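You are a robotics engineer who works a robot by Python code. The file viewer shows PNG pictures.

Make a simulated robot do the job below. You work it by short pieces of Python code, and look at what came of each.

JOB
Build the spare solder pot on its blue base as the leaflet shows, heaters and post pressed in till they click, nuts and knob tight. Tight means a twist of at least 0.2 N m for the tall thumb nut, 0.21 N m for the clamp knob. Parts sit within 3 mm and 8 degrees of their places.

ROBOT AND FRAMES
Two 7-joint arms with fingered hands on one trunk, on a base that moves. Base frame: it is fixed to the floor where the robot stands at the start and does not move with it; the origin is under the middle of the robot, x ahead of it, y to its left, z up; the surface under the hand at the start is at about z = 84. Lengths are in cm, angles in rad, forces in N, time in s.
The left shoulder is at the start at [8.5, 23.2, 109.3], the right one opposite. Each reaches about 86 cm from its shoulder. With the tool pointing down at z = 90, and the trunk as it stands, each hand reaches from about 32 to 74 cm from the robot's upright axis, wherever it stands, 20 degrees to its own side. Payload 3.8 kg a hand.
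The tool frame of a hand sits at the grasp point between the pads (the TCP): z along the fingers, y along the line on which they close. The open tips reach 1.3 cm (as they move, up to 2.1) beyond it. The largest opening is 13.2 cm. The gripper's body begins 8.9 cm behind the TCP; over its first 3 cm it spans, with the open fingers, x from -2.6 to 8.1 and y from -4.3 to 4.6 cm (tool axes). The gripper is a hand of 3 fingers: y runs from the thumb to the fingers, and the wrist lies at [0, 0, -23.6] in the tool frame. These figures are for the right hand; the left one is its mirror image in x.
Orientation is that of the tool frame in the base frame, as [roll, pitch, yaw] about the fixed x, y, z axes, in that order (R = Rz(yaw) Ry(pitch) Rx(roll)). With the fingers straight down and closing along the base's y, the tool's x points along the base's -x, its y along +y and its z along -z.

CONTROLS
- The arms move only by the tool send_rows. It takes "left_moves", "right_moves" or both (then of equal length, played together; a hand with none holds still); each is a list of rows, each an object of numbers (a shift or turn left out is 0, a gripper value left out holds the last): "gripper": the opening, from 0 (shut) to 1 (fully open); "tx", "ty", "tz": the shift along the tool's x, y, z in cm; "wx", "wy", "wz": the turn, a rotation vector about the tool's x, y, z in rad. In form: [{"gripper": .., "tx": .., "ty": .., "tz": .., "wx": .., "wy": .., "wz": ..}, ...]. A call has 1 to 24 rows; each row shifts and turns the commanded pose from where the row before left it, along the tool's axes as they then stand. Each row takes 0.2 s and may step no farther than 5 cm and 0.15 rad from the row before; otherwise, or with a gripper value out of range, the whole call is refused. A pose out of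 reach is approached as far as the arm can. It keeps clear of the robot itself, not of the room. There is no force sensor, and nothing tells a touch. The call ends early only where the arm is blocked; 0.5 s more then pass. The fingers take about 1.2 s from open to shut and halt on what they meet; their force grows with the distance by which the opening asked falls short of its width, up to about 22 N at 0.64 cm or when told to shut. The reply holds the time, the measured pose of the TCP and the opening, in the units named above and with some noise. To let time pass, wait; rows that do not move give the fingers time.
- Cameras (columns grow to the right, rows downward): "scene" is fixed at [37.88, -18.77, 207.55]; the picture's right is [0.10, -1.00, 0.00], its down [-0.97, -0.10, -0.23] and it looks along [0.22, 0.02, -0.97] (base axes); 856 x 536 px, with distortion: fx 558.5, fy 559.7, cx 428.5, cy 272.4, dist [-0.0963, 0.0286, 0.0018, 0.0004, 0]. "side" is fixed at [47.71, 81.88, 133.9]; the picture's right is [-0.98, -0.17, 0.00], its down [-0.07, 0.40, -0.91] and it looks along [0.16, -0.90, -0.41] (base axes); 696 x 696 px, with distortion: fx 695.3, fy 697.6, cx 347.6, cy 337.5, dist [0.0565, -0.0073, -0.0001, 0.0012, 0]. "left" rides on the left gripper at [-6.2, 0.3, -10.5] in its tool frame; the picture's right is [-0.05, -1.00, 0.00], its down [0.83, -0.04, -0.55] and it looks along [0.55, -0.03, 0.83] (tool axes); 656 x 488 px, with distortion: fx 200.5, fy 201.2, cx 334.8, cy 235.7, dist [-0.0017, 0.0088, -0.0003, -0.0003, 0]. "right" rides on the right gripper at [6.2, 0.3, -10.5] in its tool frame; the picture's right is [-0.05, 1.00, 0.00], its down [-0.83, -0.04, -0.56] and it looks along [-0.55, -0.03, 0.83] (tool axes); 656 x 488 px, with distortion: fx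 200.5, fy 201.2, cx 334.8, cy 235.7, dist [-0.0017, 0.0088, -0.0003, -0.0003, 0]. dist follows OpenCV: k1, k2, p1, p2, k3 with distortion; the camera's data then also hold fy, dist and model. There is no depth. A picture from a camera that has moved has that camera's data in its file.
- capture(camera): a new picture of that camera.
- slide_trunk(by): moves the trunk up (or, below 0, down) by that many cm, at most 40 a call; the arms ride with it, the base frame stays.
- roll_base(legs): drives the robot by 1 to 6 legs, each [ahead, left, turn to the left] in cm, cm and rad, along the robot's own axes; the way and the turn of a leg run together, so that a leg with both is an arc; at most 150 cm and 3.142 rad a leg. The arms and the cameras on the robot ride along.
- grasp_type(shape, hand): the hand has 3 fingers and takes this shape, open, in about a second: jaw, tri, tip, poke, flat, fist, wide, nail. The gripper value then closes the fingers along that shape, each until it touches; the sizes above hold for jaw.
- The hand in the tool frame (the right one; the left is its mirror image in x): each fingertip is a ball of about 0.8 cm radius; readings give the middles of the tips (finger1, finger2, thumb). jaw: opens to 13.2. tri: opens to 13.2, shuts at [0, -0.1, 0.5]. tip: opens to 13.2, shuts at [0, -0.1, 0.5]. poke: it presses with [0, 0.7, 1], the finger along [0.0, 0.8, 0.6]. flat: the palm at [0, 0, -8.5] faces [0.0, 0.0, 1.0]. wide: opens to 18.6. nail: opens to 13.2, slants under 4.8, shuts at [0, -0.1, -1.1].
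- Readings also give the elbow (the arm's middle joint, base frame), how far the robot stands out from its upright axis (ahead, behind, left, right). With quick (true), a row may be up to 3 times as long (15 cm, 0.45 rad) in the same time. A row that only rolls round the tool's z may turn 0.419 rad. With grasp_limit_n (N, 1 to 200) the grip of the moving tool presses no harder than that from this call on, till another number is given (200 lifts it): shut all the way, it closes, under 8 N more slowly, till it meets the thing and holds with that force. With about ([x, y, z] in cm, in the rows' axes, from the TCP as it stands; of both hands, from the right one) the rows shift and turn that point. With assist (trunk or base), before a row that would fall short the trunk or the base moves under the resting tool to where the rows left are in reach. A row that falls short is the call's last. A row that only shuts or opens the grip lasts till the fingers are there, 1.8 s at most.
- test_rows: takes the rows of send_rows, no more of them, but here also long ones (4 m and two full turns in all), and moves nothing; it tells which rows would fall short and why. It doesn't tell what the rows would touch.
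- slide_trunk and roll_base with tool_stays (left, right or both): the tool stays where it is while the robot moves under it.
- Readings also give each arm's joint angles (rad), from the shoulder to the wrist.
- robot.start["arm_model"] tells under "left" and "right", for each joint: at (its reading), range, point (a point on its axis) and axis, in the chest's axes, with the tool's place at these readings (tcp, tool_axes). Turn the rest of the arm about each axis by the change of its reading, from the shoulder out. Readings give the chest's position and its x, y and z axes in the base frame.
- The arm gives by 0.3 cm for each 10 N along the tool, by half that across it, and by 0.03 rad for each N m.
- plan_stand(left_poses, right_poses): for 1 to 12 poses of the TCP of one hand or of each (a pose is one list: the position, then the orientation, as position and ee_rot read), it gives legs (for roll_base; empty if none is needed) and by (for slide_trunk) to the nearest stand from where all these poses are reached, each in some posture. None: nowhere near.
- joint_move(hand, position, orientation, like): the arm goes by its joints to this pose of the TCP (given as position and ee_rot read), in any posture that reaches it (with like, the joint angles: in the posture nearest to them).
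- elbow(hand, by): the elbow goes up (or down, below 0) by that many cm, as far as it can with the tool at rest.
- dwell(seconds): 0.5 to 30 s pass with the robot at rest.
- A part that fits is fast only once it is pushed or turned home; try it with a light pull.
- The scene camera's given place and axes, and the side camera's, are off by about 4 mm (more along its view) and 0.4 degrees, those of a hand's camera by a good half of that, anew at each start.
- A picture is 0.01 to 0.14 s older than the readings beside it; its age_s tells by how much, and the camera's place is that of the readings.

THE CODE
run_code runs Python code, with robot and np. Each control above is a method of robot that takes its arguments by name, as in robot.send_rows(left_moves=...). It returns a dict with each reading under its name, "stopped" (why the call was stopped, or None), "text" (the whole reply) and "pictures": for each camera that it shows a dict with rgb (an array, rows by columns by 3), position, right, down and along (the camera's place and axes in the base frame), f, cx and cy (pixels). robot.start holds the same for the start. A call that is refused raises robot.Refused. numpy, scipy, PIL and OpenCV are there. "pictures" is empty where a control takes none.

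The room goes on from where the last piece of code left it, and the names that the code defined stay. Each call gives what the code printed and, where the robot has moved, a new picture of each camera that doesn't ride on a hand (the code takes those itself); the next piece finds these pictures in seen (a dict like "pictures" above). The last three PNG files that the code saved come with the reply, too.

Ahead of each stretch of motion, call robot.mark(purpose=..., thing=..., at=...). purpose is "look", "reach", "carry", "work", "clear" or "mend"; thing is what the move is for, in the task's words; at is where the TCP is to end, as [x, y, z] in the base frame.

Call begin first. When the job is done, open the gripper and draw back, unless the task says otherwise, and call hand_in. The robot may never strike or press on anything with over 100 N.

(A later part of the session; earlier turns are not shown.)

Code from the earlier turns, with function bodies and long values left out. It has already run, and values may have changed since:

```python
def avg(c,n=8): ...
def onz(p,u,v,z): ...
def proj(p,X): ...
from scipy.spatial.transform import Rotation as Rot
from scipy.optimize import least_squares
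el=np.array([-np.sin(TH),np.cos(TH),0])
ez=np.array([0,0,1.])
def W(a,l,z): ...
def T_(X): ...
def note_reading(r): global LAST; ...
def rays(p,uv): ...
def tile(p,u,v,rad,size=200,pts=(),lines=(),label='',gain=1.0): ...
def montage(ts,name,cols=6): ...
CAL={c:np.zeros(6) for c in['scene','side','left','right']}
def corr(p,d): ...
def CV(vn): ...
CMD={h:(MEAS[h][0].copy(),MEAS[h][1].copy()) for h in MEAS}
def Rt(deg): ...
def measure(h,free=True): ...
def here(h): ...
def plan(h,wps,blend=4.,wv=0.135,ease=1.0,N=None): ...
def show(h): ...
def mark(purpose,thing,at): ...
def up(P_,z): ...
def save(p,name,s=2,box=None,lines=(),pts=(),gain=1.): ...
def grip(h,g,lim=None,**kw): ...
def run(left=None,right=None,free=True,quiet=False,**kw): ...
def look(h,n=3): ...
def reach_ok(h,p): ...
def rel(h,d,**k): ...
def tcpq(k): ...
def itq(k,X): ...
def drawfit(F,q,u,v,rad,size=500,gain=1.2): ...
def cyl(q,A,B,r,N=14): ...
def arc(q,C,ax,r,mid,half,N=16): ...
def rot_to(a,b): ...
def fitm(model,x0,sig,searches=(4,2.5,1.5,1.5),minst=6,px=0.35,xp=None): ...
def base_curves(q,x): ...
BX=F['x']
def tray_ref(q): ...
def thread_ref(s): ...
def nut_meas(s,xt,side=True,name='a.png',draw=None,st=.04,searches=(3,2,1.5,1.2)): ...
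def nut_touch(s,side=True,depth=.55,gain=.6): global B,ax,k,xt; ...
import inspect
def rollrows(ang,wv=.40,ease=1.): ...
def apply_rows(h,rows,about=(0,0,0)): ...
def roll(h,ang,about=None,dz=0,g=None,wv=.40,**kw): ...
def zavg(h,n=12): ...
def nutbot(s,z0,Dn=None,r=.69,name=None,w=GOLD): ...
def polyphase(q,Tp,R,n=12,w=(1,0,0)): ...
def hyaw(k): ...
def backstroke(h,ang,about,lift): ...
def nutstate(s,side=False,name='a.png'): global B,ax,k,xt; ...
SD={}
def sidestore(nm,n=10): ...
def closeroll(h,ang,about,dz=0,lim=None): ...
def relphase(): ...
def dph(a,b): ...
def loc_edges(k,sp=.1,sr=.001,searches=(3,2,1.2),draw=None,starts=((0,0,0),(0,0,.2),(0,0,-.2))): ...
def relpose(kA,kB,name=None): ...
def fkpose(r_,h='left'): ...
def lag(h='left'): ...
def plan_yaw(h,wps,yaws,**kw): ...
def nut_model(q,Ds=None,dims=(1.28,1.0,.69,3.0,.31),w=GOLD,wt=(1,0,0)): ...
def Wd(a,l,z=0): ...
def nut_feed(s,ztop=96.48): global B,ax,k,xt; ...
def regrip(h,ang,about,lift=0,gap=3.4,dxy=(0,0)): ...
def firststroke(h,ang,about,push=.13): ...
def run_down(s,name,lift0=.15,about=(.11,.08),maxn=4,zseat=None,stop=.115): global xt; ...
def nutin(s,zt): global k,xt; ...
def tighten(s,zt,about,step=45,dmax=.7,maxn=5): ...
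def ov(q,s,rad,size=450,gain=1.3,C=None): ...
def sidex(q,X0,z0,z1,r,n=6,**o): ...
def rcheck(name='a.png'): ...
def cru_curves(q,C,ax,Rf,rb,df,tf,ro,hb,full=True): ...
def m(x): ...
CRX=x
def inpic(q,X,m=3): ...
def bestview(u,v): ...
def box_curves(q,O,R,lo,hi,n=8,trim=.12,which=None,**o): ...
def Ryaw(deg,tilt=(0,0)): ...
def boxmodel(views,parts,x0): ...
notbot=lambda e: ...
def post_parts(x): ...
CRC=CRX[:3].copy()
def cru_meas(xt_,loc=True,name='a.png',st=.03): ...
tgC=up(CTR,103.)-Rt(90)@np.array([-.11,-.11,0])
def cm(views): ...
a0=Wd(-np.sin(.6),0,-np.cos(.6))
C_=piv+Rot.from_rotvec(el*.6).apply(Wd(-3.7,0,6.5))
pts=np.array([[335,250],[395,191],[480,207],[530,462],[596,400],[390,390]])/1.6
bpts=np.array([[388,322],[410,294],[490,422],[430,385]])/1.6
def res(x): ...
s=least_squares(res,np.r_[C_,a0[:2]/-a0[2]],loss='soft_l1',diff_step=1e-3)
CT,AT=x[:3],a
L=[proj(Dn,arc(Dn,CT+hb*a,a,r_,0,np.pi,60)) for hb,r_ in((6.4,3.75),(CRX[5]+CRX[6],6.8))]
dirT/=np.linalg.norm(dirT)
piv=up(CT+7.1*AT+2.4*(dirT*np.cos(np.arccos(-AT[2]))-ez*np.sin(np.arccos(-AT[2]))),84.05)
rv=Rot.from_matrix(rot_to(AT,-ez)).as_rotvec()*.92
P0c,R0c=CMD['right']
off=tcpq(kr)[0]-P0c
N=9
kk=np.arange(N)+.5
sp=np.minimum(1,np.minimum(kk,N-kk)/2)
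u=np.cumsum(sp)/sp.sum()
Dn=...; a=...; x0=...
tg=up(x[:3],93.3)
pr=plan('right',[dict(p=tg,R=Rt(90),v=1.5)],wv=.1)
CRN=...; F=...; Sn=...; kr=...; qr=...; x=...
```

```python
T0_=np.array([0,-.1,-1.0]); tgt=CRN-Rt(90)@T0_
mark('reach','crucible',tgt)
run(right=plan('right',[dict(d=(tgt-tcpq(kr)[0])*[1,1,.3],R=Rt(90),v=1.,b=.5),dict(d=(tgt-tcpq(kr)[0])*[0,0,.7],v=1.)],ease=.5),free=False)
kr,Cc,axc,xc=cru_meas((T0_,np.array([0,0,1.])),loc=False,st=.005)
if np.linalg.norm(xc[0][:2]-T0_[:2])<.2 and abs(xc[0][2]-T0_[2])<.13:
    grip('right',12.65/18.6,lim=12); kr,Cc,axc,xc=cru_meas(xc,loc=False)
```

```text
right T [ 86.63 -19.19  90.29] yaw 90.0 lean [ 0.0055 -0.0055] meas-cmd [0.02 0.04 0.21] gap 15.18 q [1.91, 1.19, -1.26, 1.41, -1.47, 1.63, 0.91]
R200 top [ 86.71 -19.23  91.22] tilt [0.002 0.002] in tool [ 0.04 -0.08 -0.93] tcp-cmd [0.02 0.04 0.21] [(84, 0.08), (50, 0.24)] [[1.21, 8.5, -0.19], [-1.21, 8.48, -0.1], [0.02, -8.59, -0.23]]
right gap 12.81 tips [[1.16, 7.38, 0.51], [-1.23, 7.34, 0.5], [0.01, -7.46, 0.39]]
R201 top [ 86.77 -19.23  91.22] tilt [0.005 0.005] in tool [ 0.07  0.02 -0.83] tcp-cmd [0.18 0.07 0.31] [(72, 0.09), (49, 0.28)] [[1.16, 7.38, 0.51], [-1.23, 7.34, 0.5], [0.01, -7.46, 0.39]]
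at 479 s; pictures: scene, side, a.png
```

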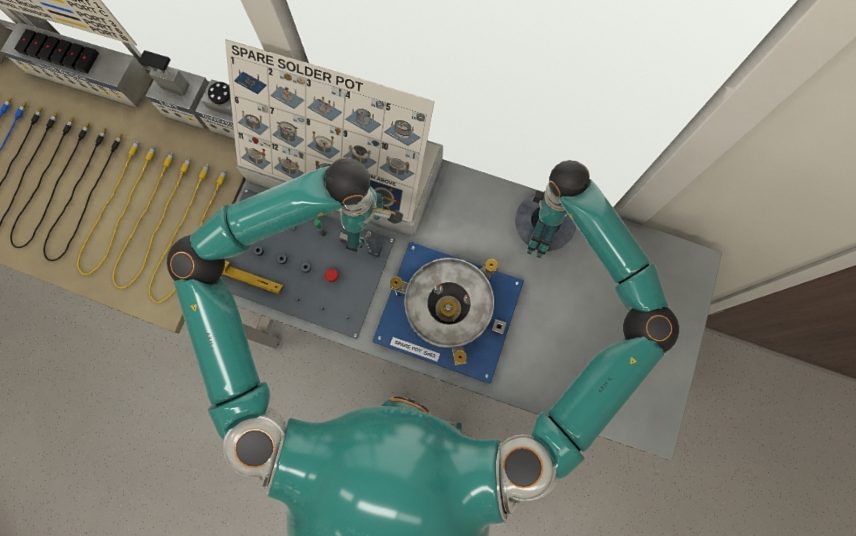

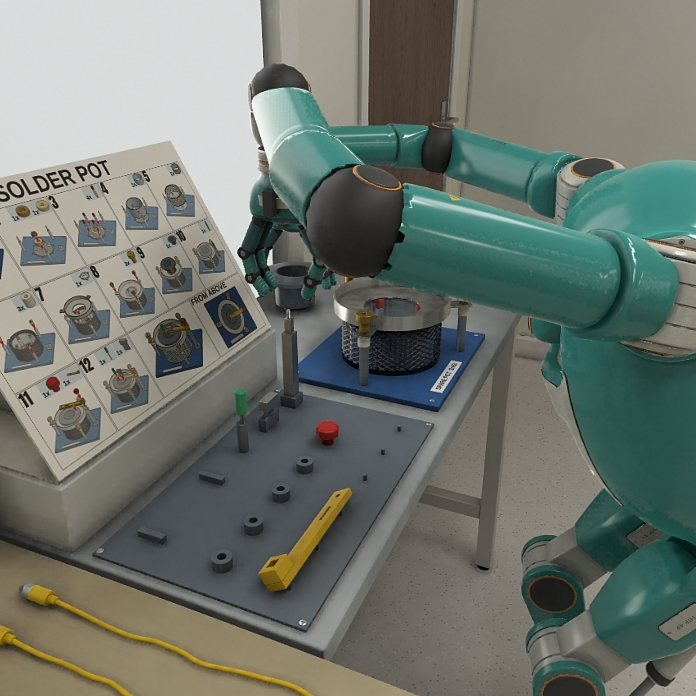

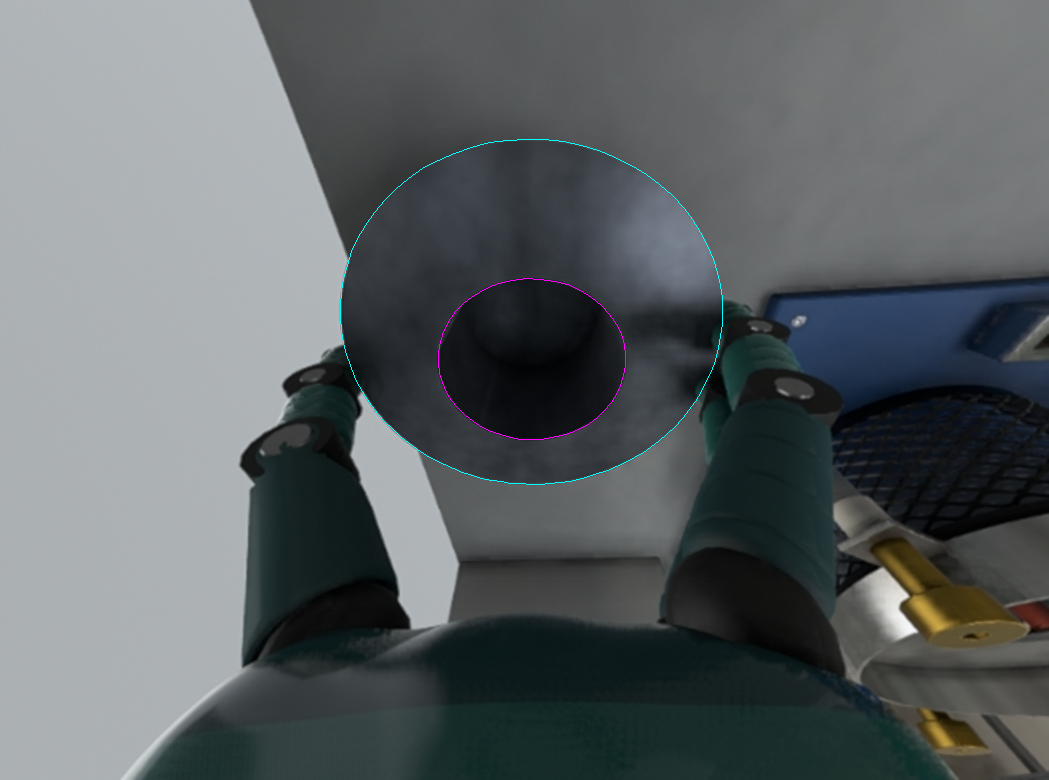

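```python
mark('carry','crucible',tgC)
run(right=rel('right',(0,0,1.2),v=.4),free=False)
kr,Cc,axc,xc=cru_meas(xc,loc=False)
```

```text
right T [ 86.73 -19.08  91.23] yaw 89.9 lean [ 0.0043 -0.0059] meas-cmd [ 0.11  0.15 -0.04] gap 12.76 q [1.94, 1.19, -1.27, 1.4, -1.45, 1.63, 0.9]
R202 top [ 86.69 -19.19  91.21] tilt [0.01  0.006] in tool [0.11 0.04 0.03] tcp-cmd [ 0.11  0.15 -0.04] [(69, 0.09), (49, 0.23)] [[1.26, 7.39, 0.45], [-1.23, 7.34, 0.5], [0.01, -7.38, 0.38]]
at 480 s; pictures: scene, side, a.png
```

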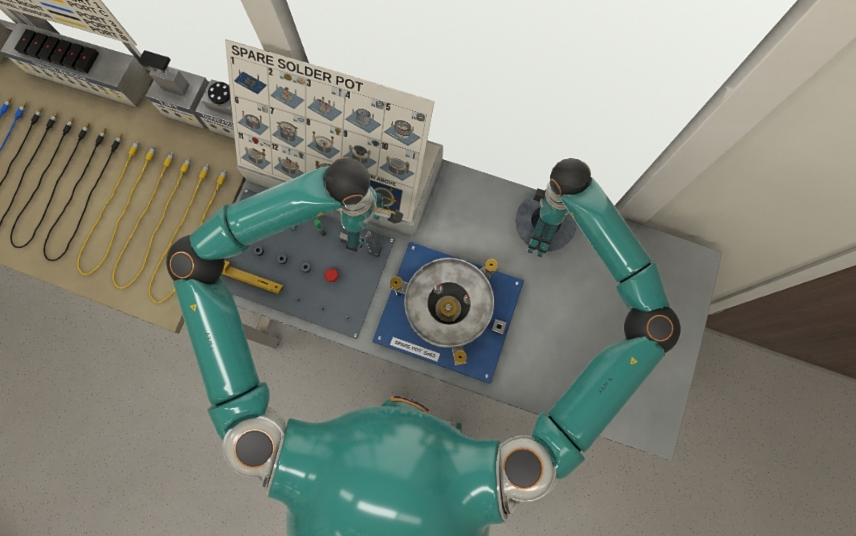

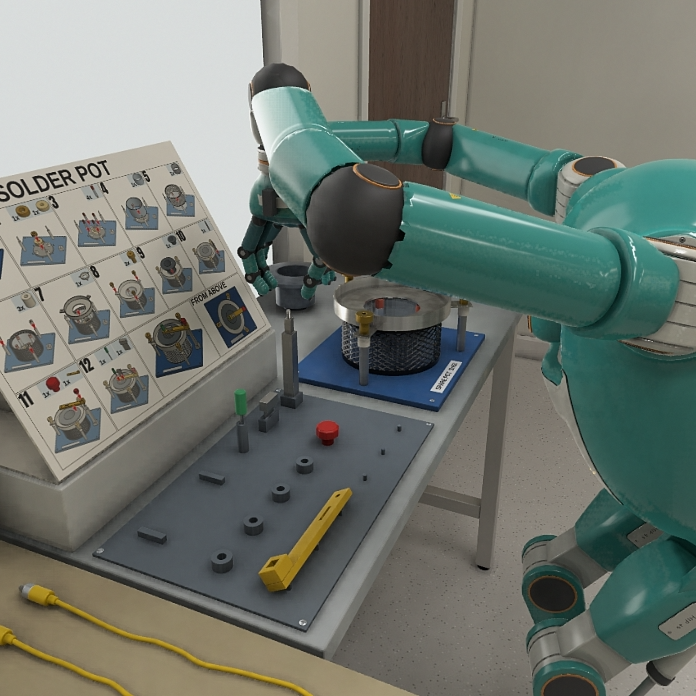

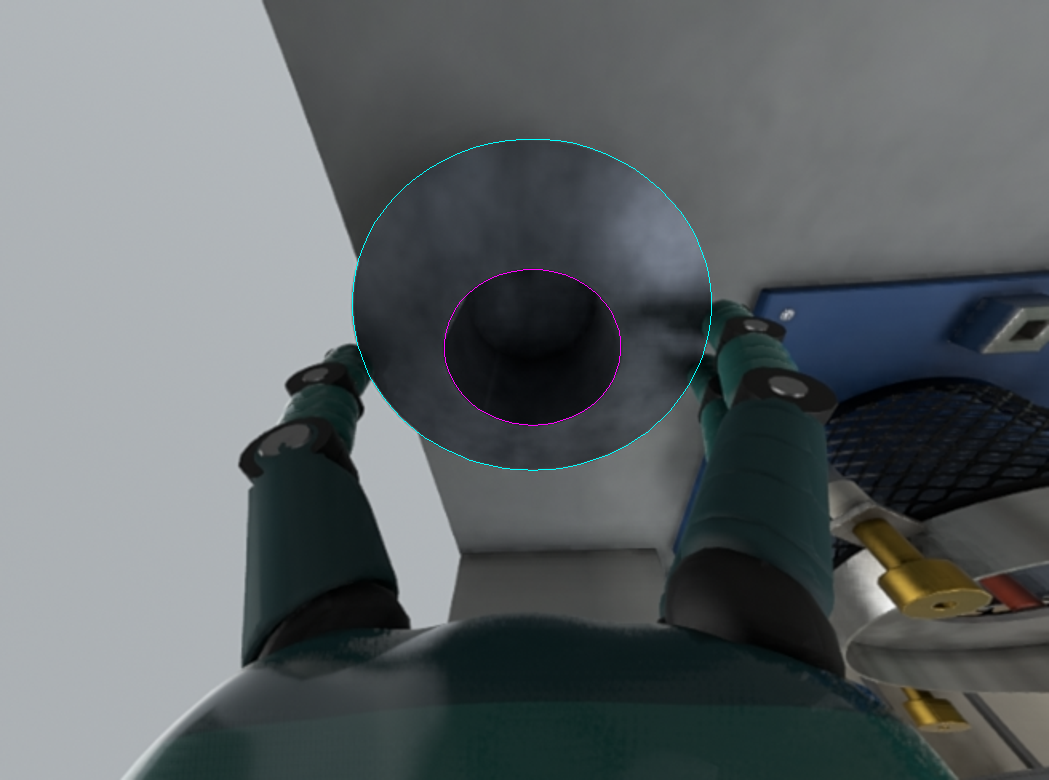

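```python
def ontool(kk,uv,xplane):
    q=CV(kk); P_,R_=tcpq(kk); d=R_.T@rays(q,np.array([uv],float))[0]; o=R_.T@(q['position']-P_); t=(xplane-o[0])/d[0]; return np.round(o+t*d,2)
q=CV(kr); 
print('thumb distal',[ontool(kr,np.array([316,376])/1.6-.2,x_) for x_ in(.8,1.)],'middle',[ontool(kr,np.array([285,437])/1.6-.2,x_) for x_ in(.9,1.1)])
print('finger distal',[ontool(kr,np.array([756,326])/1.6-.2,x_) for x_ in(2.,2.2)],'middle',[ontool(kr,np.array([789,387])/1.6-.2,x_) for x_ in(2.1,2.3)])
kk='R200'
print('gap 15: thumb distal',[ontool('R199',np.array([277,384])/1.6-.2,x_) for x_ in(.8,1.)],'middle',[ontool('R199',np.array([281,440])/1.6-.2,x_) for x_ in(.9,1.1)])
print('finger distal',[ontool('R199',np.array([803,333])/1.6-.2,x_) for x_ in(2.,2.2)],'middle',[ontool('R199',np.array([833,399])/1.6-.2,x_) for x_ in(2.1,2.3)])
Dn=sidestore('wide',12); kl,ql=look('left',6)
montage([tile(q,215,235,45,450,gain=2),tile(q,465,220,45,450,gain=2),tile(Dn,*proj(Dn,Cc),58,450,gain=1.4)],'a.png',3); save(ql,'b.png',1.6)
```

```text
thumb distal [array([ 0.8 , -7.2 , -1.61]), array([ 1.  , -6.93, -1.93])] middle [array([ 0.9 , -6.21, -4.63]), array([ 1.1 , -5.97, -4.85])]
finger distal [array([ 2.  ,  6.8 , -1.87]), array([ 2.2 ,  6.51, -2.26])] middle [array([ 2.1 ,  5.69, -5.02]), array([ 2.3 ,  5.45, -5.28])]
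gap 15: thumb distal [array([ 0.8 , -8.27, -1.99]), array([ 1.  , -7.96, -2.3 ])] middle [array([ 0.9 , -6.25, -4.74]), array([ 1.1 , -6.  , -4.95])]
finger distal [array([ 2.  ,  7.76, -2.44]), array([ 2.2 ,  7.43, -2.81])] middle [array([ 2.1 ,  6.26, -5.47]), array([ 2.3 ,  5.99, -5.71])]
at 480 s; pictures: a.png, b.png
```

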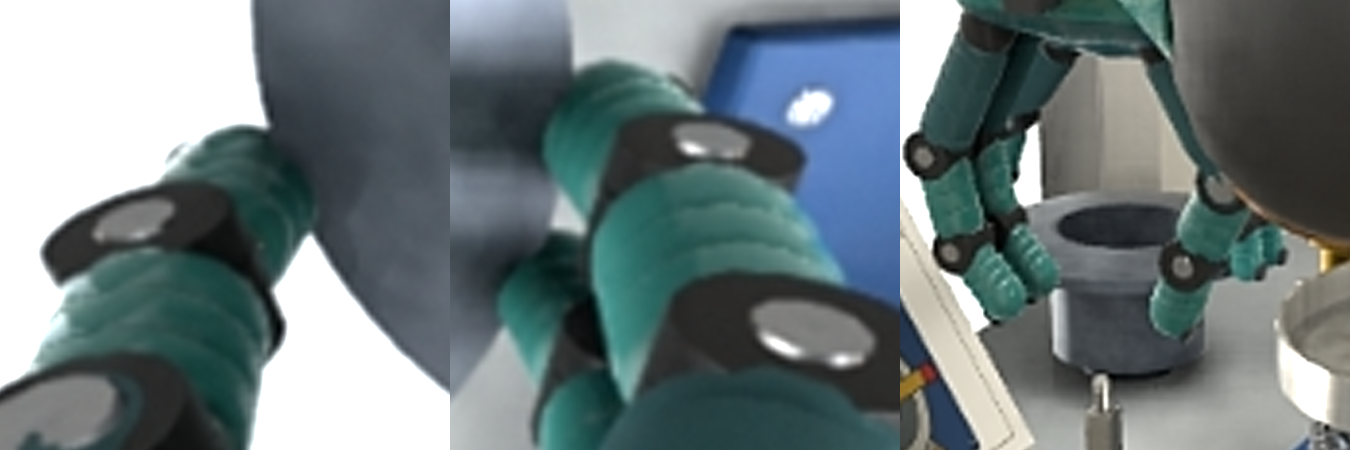

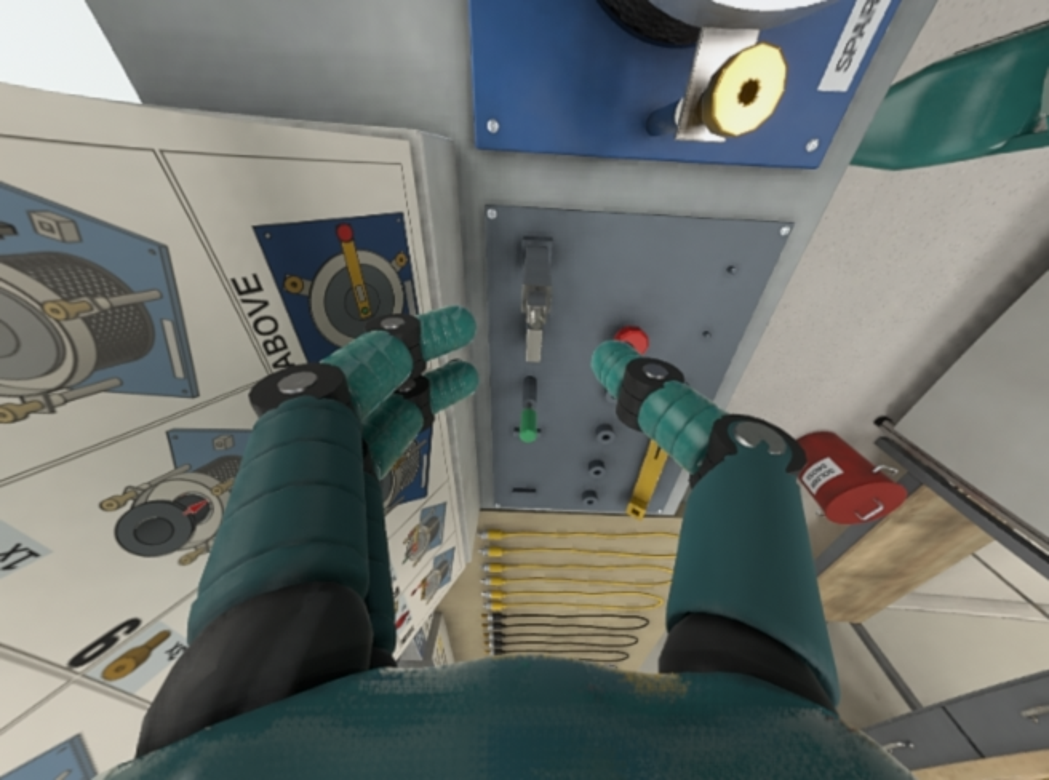

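```python
kA=kr; zA=xc[0][2]
r=note_reading(robot.dwell(seconds=2)); measure('right',False)
kr,Cc,axc,xc=cru_meas(xc,loc=False); print('in-tool change',xc[0][2]-zA); relpose(kA,kr); relpose('R200','R201'); relpose('R201',kA)
```

```text
R204 top [ 86.7  -19.18  91.2 ] tilt [0.007 0.005] in tool [0.11 0.03 0.05] tcp-cmd [ 0.12  0.16 -0.02] [(75, 0.09), (49, 0.18)] [[1.26, 7.39, 0.45], [-1.23, 7.34, 0.5], [0.01, -7.38, 0.38]]
in-tool change 0.026857780962513896
relpose n 98 t [ 0.03  -0.01   0.053] rot [0.0005 0.0001 0.0001] sd [0.0003 0.0003 0.0002] med 0.28
relpose n 76 t [ 0.328 -0.121  0.235] rot [0.0015 0.0005 0.0012] sd [0.0009 0.0009 0.0009] med 0.4
relpose n 51 t [-0.253  0.153  1.901] rot [-0.005  -0.0038 -0.0016] sd [0.0049 0.0023 0.0009] med 0.71
at 482 s; pictures: scene, side, a.png
```

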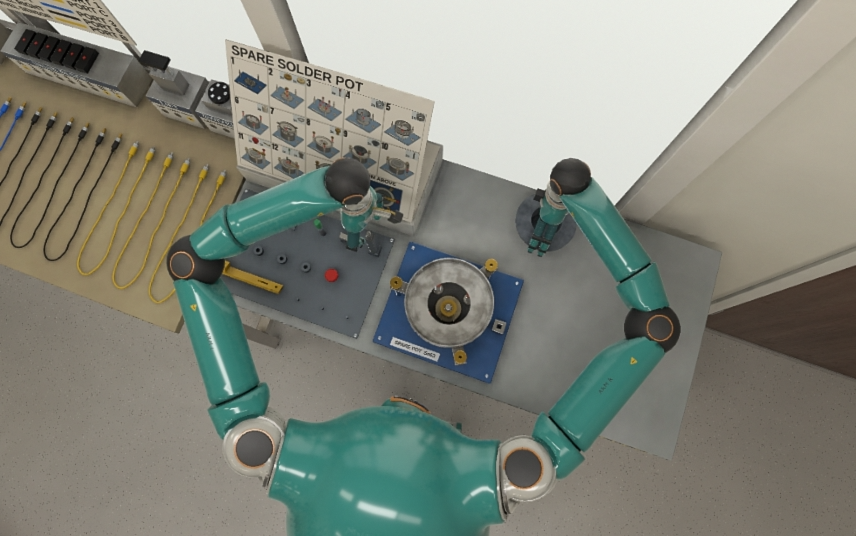

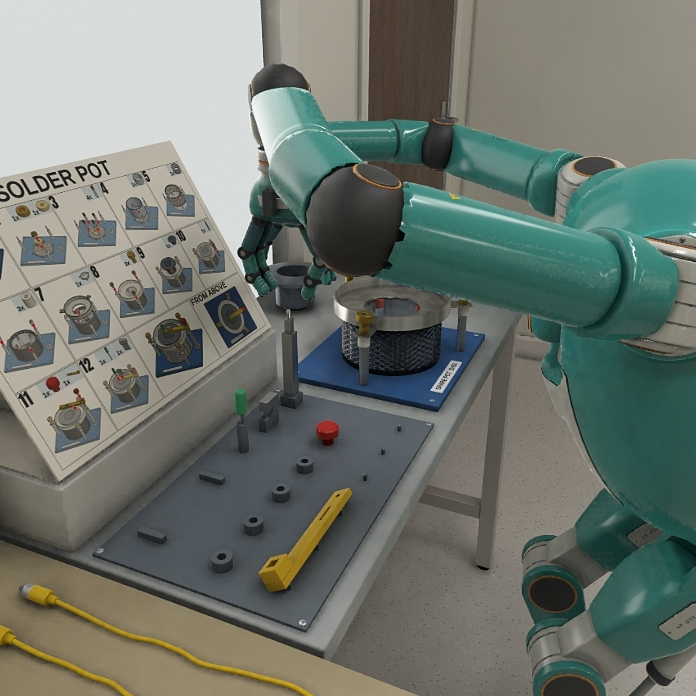

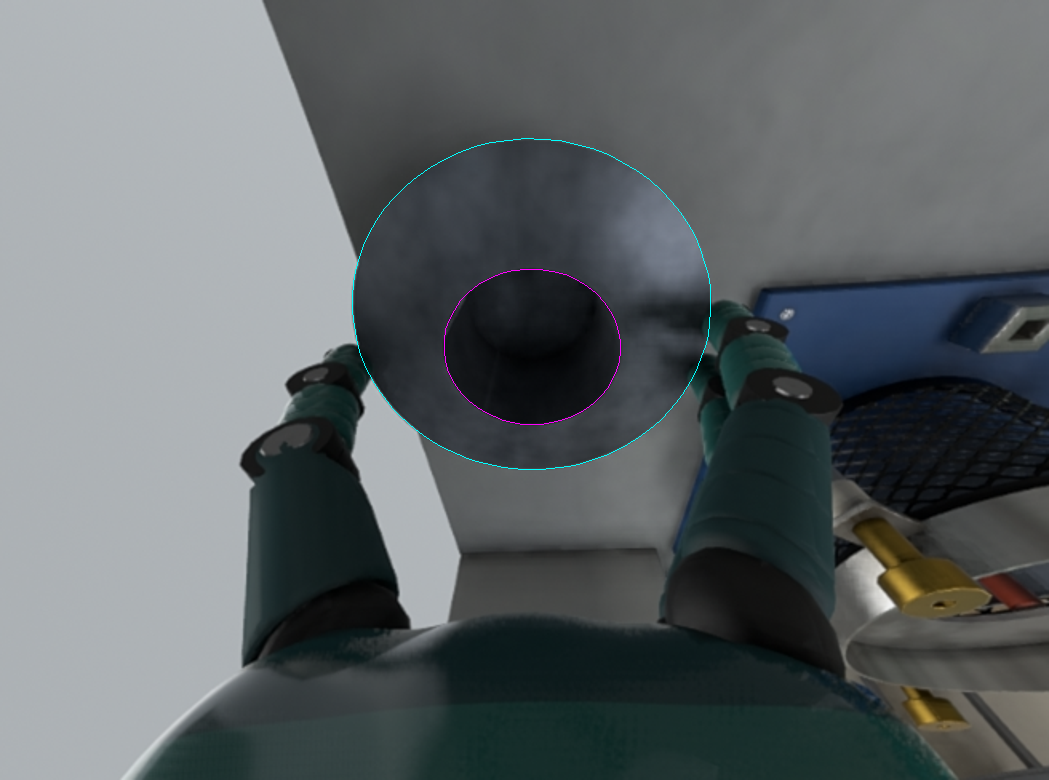

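```python
mark('mend','crucible: firmer grip',here('right')[0]-[0,0,1])
grip('right',14.3/18.6)
kr,Cc,axc,xc=cru_meas((xc[0]+[0,0,.2],xc[1]),loc=False,st=.005)
T0_=np.array([0.03,-.05,-1.0]); tgt=Cc-Rt(90)@T0_
run(right=plan('right',[dict(d=tgt-tcpq(kr)[0],v=.6)],ease=.5),free=False)
kr,Cc,axc,xc=cru_meas((T0_,xc[1]),loc=False,st=.005); kF=kr
grip('right',12.05/18.6,lim=200); kr,Cc,axc,xc=cru_meas(xc,loc=False); kG=kr; zG=xc[0][2]
```

```text
right gap 13.82 tips [[1.24, 7.92, 0.24], [-1.3, 7.94, 0.32], [0.04, -8.11, 0.11]]
R205 top [ 86.8  -19.28  91.21] tilt [0.002 0.004] in tool [ 0.08 -0.08  0.16] tcp-cmd [0.11 0.03 0.09] [(83, 0.09), (50, 0.18)] [[1.24, 7.92, 0.24], [-1.3, 7.94, 0.32], [0.04, -8.11, 0.11]]
right T [ 86.75 -19.37  90.11] yaw 90.1 lean [ 0.0059 -0.0069] meas-cmd [ 0.11 -0.09 -0.01] gap 13.82 q [1.92, 1.19, -1.28, 1.4, -1.46, 1.61, 0.9]
R206 top [ 86.8  -19.35  91.12] tilt [0.003 0.003] in tool [-0.01 -0.06 -1.01] tcp-cmd [ 0.11 -0.09 -0.01] [(76, 0.08), (50, 0.2)] [[1.24, 7.92, 0.24], [-1.3, 7.94, 0.32], [0.04, -8.11, 0.11]]
right gap 12.8 tips [[1.17, 7.32, 0.54], [-1.18, 7.22, 0.49], [-0.02, -7.37, 0.39]]
R207 top [ 86.67 -19.22  91.14] tilt [0.003 0.004] in tool [ 0.02  0.05 -0.89] tcp-cmd [0.09 0.08 0.14] [(74, 0.09), (48, 0.22)] [[1.17, 7.32, 0.54], [-1.18, 7.22, 0.49], [-0.02, -7.37, 0.39]]
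at 490 s; pictures: scene, side, a.png
```

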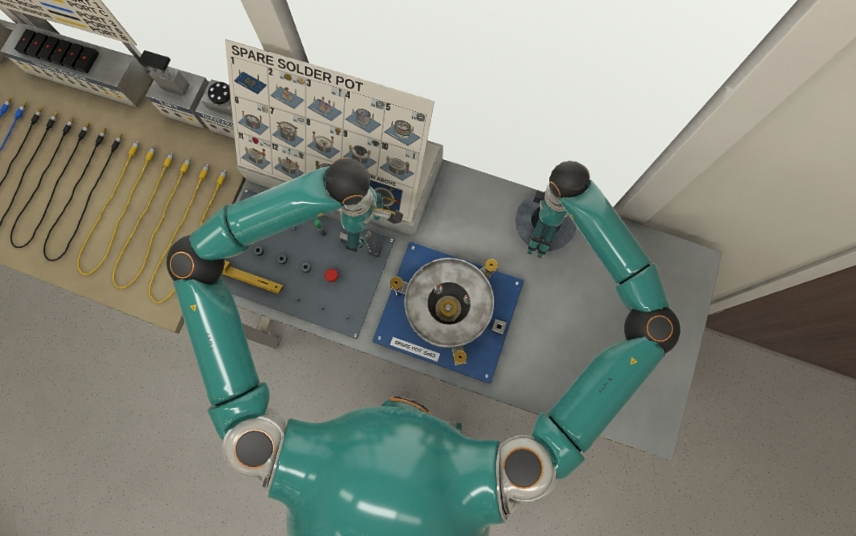

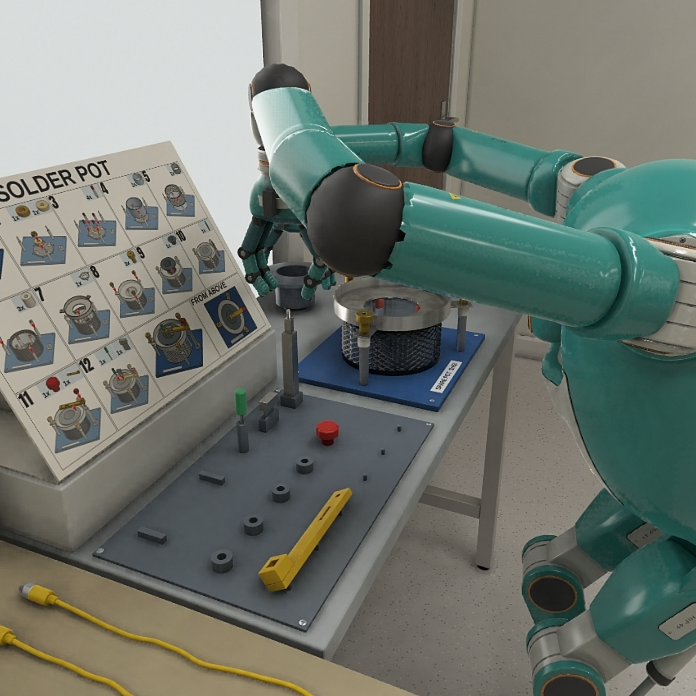

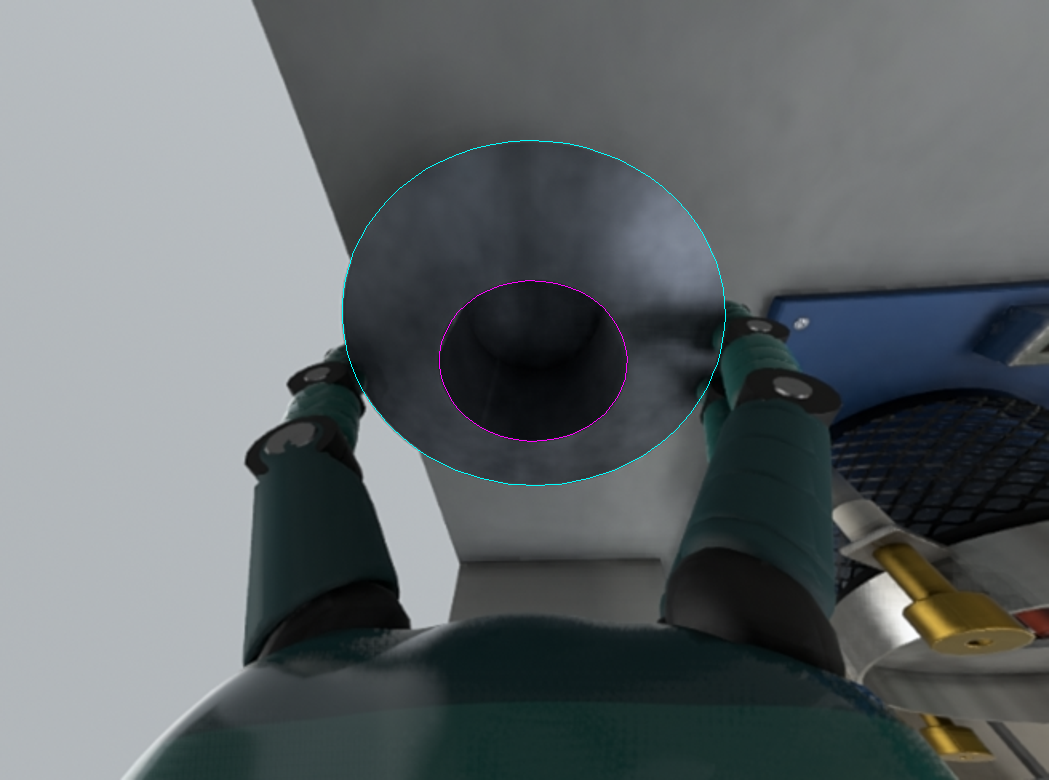

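```python
mark('carry','crucible',tgC)
run(right=rel('right',(0,0,1.1),v=.35),free=False)
kr,Cc,axc,xc=cru_meas(xc,loc=False); print('slip',xc[0][2]-zG)
```

```text
right T [ 86.81 -19.03  91.89] yaw 90.0 lean [0.0215 0.0001] meas-cmd [0.16 0.25 0.67] gap 12.4 q [1.94, 1.19, -1.26, 1.4, -1.46, 1.63, 0.9]
R208 top [ 86.85 -19.11  92.67] tilt [-0.006 -0.003] in tool [ 0.08 -0.06 -0.78] tcp-cmd [0.16 0.25 0.67] [(6, 0.53), (2, 0.89)] [[1.18, 5.83, 1.0], [-1.17, 5.71, 1.0], [0.0, -5.59, 0.78]]
slip 0.1051573597420632
at 491 s; pictures: scene, side, a.png
```

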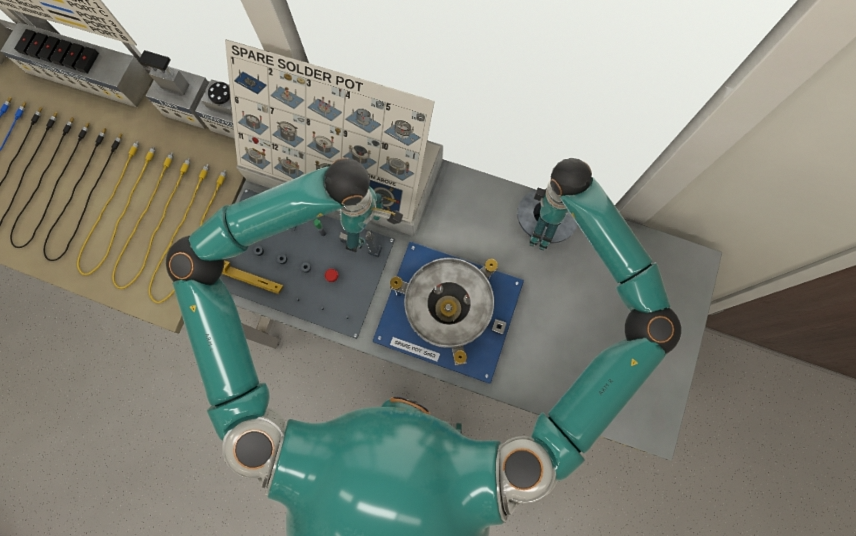

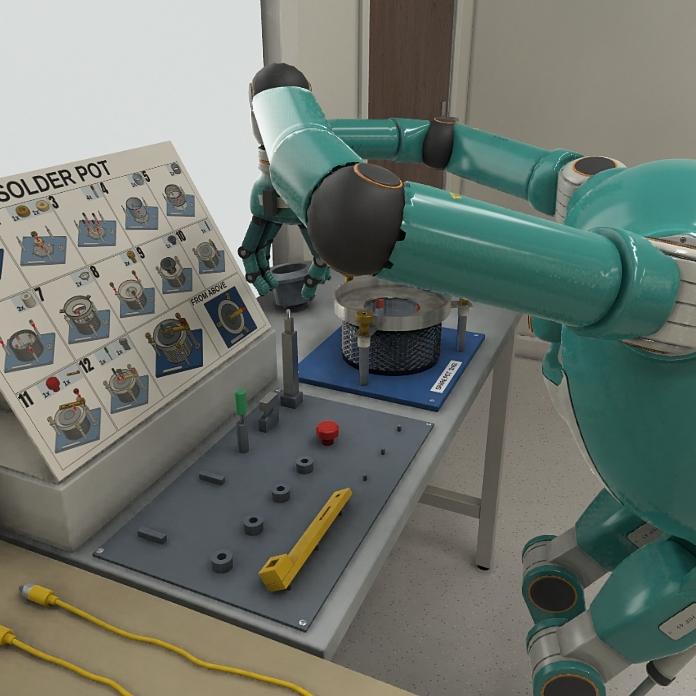

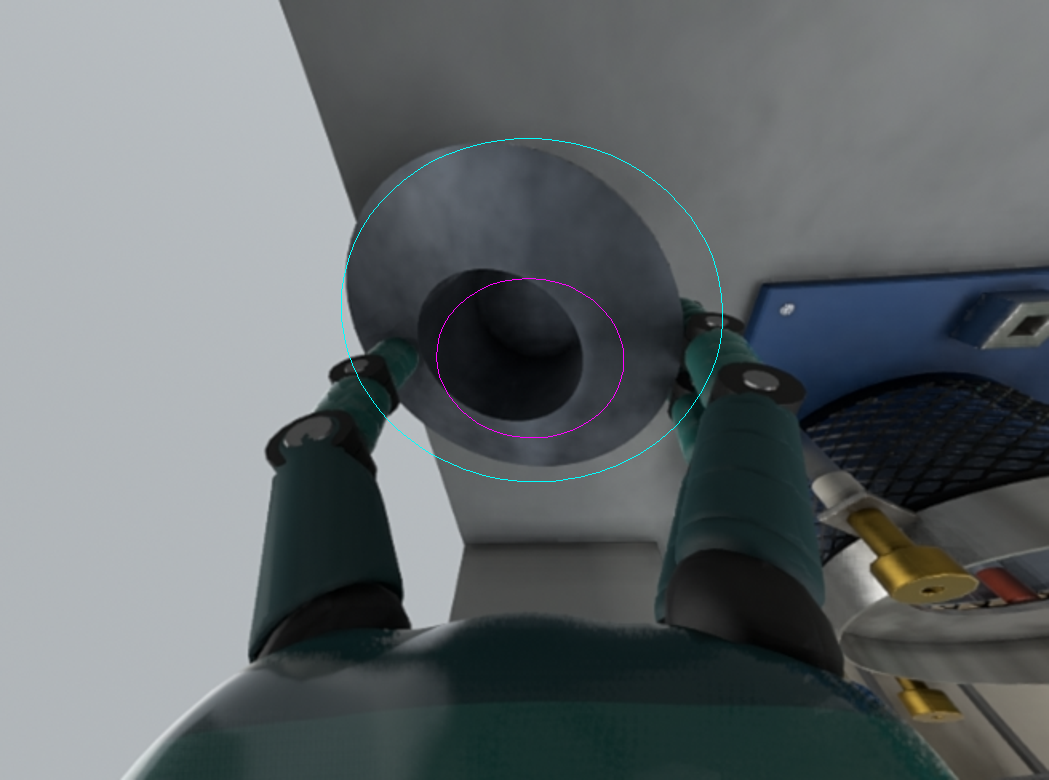

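```python
D_={'R199':((277,384),(281,440),(803,333),(833,399),(8.49,-.15),(-8.59,-.23)),'R202':((316,376),(285,437),(756,326),(789,387),(7.37,.48),(-7.38,.38)),'R208':((357,367),(307,429),(711,322),(760,379),(5.8,1.),(-5.59,.78)),'R198':((441,366),(339,421),(633,322),(715,372),(1.92,.43),(-2.09,.39))}
def blobc(q,uv,r=5):
    u,v=uv; g=np.asarray(q['rgb'],float); sub=g[int(v)-r:int(v)+r+1,int(u)-r-2:int(u)+r+3]; grey=sub[...,0]; 
    w=np.clip(grey-np.percentile(grey,55),0,None); yy,xx=np.mgrid[:sub.shape[0],:sub.shape[1]]
    return np.array([(w*xx).sum()/w.sum()+int(u)-r-2,(w*yy).sum()/w.sum()+int(v)-r])
for xt_ in(.7,.85,1.):
    print('half width',xt_)
    for kk,(td,tm,fd,fm,ft,tt) in D_.items():
        o=[]
        for uv1,uv2,tip,x_,sg in((td,tm,tt,xt_,-1),(fd,fm,ft,1.2+xt_,1)):
            a=ontool(kk,np.array(uv1)/1.6-.2,x_)[1:]; b=ontool(kk,np.array(uv2)/1.6-.2,x_+.1)[1:]; d=a-tip; e=b-a
            o.append('d %s L%.2f slant %.0f | m %s L%.2f slant %.0f'%(a,np.linalg.norm(d),np.degrees(np.arctan2(-d[1],sg*d[0])),b,np.linalg.norm(e),np.degrees(np.arctan2(-e[1],sg*e[0]))))
        print(' ',kk,'T',o[0],'  F',o[1])
kr,qr=look('right',5)
best=None
for tl in(.1,.17,.24):
    a0=Wd(-np.sin(tl),0,-np.cos(tl)); pv=W(86.75+2.4,-19.25,84.05); C_=pv+Rot.from_rotvec(el*tl).apply(Wd(-2.4,0,7.1))
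    F=fitm(cm([(qr,'top')]),np.r_[C_,a0[:2]/-a0[2]],[.5,.5,.5,.1,.1],searches=(8,5,2.5,1.5)); sc=sum(n for n,e in F['rms'] if e<.4)
    if best is None or sc>best[0]: best=(sc,F)
F=best[1]; x=F['x']; a=np.r_[x[3:5],-1]; a/=np.linalg.norm(a); CT,AT=x[:3],a; print(np.round(T_(CT),2),np.round(T_(a),3),F['rms'],np.round(itq(kr,CT),2))
save(qr,'a.png',1.6,lines=[proj(c[0],c[1]) for c in F['cur']])
```

```text
half width 0.7
  R199 T d [-8.42 -1.84] L1.62 slant 96 | m [-6.37 -4.63] L3.46 slant 126   F d [ 7.93 -2.26] L2.18 slant 105 | m [ 6.39 -5.35] L3.45 slant 116
  R202 T d [-7.34 -1.45] L1.83 slant 91 | m [-6.34 -4.52] L3.23 slant 108   F d [ 6.94 -1.67] L2.19 slant 101 | m [ 5.81 -4.89] L3.41 slant 109
  R208 T d [-6.14 -0.98] L1.84 slant 73 | m [-5.92 -4.25] L3.28 slant 94   F d [ 5.79 -1.23] L2.23 slant 90 | m [ 5.39 -4.54] L3.33 slant 97
  R198 T d [-3.1  -1.17] L1.86 slant 57 | m [-5.2  -3.98] L3.51 slant 53   F d [ 3.42 -0.95] L2.04 slant 43 | m [ 4.54 -4.18] L3.42 slant 71
half width 0.85
  R199 T d [-8.19 -2.07] L1.88 slant 102 | m [-6.19 -4.79] L3.38 slant 126   F d [ 7.68 -2.53] L2.51 slant 109 | m [ 6.19 -5.53] L3.35 slant 116
  R202 T d [-7.13 -1.69] L2.09 slant 97 | m [-6.15 -4.69] L3.16 slant 108   F d [ 6.73 -1.97] L2.53 slant 105 | m [ 5.63 -5.08] L3.30 slant 109
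  R208 T d [-5.97 -1.23] L2.05 slant 79 | m [-5.75 -4.42] L3.20 slant 94   F d [ 5.61 -1.55] L2.56 slant 94 | m [ 5.22 -4.75] L3.22 slant 97
  R198 T d [-3.01 -1.41] L2.02 slant 63 | m [-5.05 -4.16] L3.42 slant 53   F d [ 3.32 -1.27] L2.20 slant 51 | m [ 4.4 -4.4] L3.31 slant 71
half width 1.0
  R199 T d [-7.96 -2.3 ] L2.16 slant 107 | m [-6.   -4.95] L3.30 slant 126   F d [ 7.43 -2.81] L2.86 slant 112 | m [ 5.99 -5.71] L3.24 slant 116
  R202 T d [-6.93 -1.93] L2.35 slant 101 | m [-5.97 -4.85] L3.07 slant 108   F d [ 6.51 -2.26] L2.87 slant 107 | m [ 5.45 -5.28] L3.20 slant 109
  R208 T d [-5.79 -1.48] L2.27 slant 85 | m [-5.58 -4.59] L3.12 slant 94   F d [ 5.44 -1.86] L2.88 slant 97 | m [ 5.05 -4.95] L3.11 slant 97
  R198 T d [-2.91 -1.66] L2.21 slant 68 | m [-4.9  -4.33] L3.33 slant 53   F d [ 3.22 -1.6 ] L2.41 slant 57 | m [ 4.26 -4.61] L3.18 slant 71
[ 88.19 -19.15  91.56] [-0.219 -0.002 -0.976] [(75, 0.1), (48, 0.09)] [ 0.12 -1.38  0.36]
at 491 s; pictures: a.png
```

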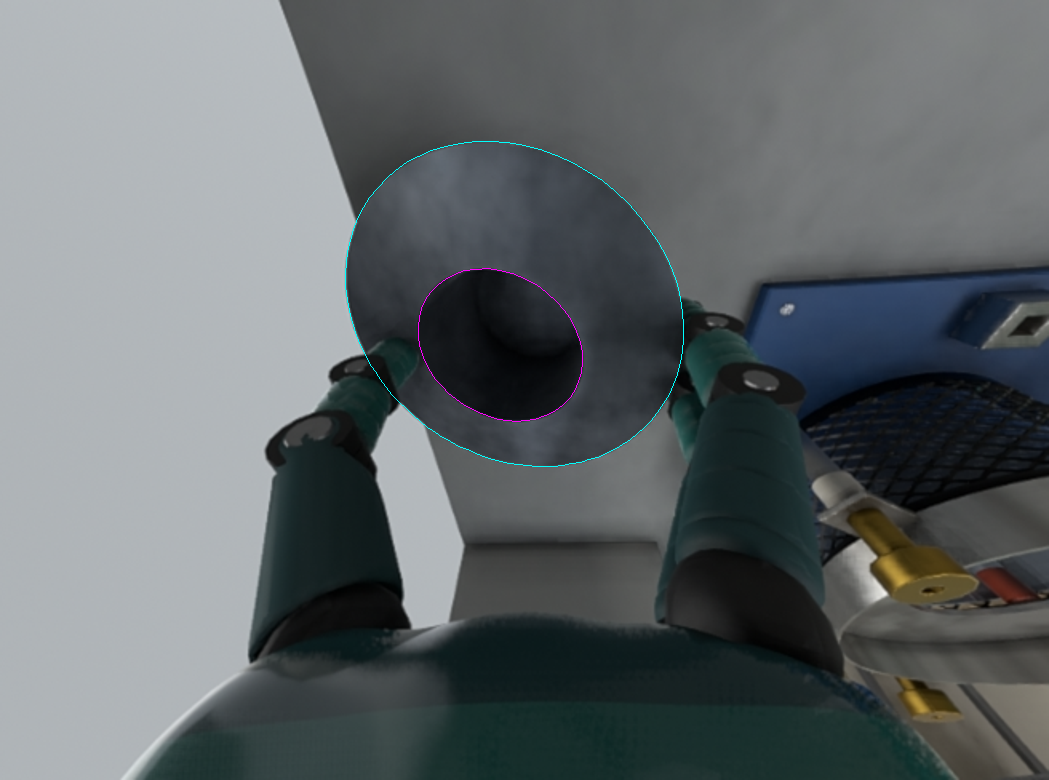

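```python
mark('mend','crucible: let it settle upright',here('right')[0]+[0,0,2.5])
rows=[{'gripper':g/18.6,'tz':tz} for g,tz in((12.7,0.),(13.2,.1),(13.7,.1),(14.3,.1),(15.0,0.),(15.0,0.))]
rows[0]={'gripper':12.7/18.6,'tz':.02}
r=note_reading(robot.send_rows(right_moves=rows)); apply_rows('right',rows); measure('right',False); show('right'); print(LAST['right_fingertips'])
kr,Cc,axc,xc=cru_meas((np.array([0.05,0,-.2]),np.array([0,0,1.])),loc=False,st=.02)
print(BX); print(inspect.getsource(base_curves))
Sn=corr(avg('scene',5),CAL['scene'])
ql=CV('L203')
for uv in [(413,131),(450,140),(455,205)]:
    for z in (84.,91.5): print(uv,z,np.round(T_(onz(ql,np.array(uv)/1.6,z)),1))
```

```text
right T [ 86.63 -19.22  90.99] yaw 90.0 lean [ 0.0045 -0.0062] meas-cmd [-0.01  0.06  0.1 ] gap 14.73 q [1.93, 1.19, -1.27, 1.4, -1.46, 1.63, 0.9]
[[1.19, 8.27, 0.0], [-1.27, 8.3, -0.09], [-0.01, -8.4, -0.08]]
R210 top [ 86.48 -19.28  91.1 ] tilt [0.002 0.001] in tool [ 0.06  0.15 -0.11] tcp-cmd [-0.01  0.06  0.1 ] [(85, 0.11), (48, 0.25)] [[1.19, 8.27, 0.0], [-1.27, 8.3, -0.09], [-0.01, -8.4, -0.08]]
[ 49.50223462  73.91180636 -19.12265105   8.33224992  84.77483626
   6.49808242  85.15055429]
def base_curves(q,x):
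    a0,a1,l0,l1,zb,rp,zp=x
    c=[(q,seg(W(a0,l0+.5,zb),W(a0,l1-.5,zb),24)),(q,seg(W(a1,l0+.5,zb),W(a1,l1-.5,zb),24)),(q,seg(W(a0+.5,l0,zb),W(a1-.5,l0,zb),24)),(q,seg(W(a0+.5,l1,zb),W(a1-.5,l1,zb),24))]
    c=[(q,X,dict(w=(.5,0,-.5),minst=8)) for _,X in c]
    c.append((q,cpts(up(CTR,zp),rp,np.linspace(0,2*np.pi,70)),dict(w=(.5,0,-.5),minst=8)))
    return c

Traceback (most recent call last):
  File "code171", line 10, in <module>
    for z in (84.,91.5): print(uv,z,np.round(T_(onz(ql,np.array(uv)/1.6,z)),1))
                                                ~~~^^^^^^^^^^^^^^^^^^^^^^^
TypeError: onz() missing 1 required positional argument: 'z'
at 493 s; pictures: scene, side, a.png
```

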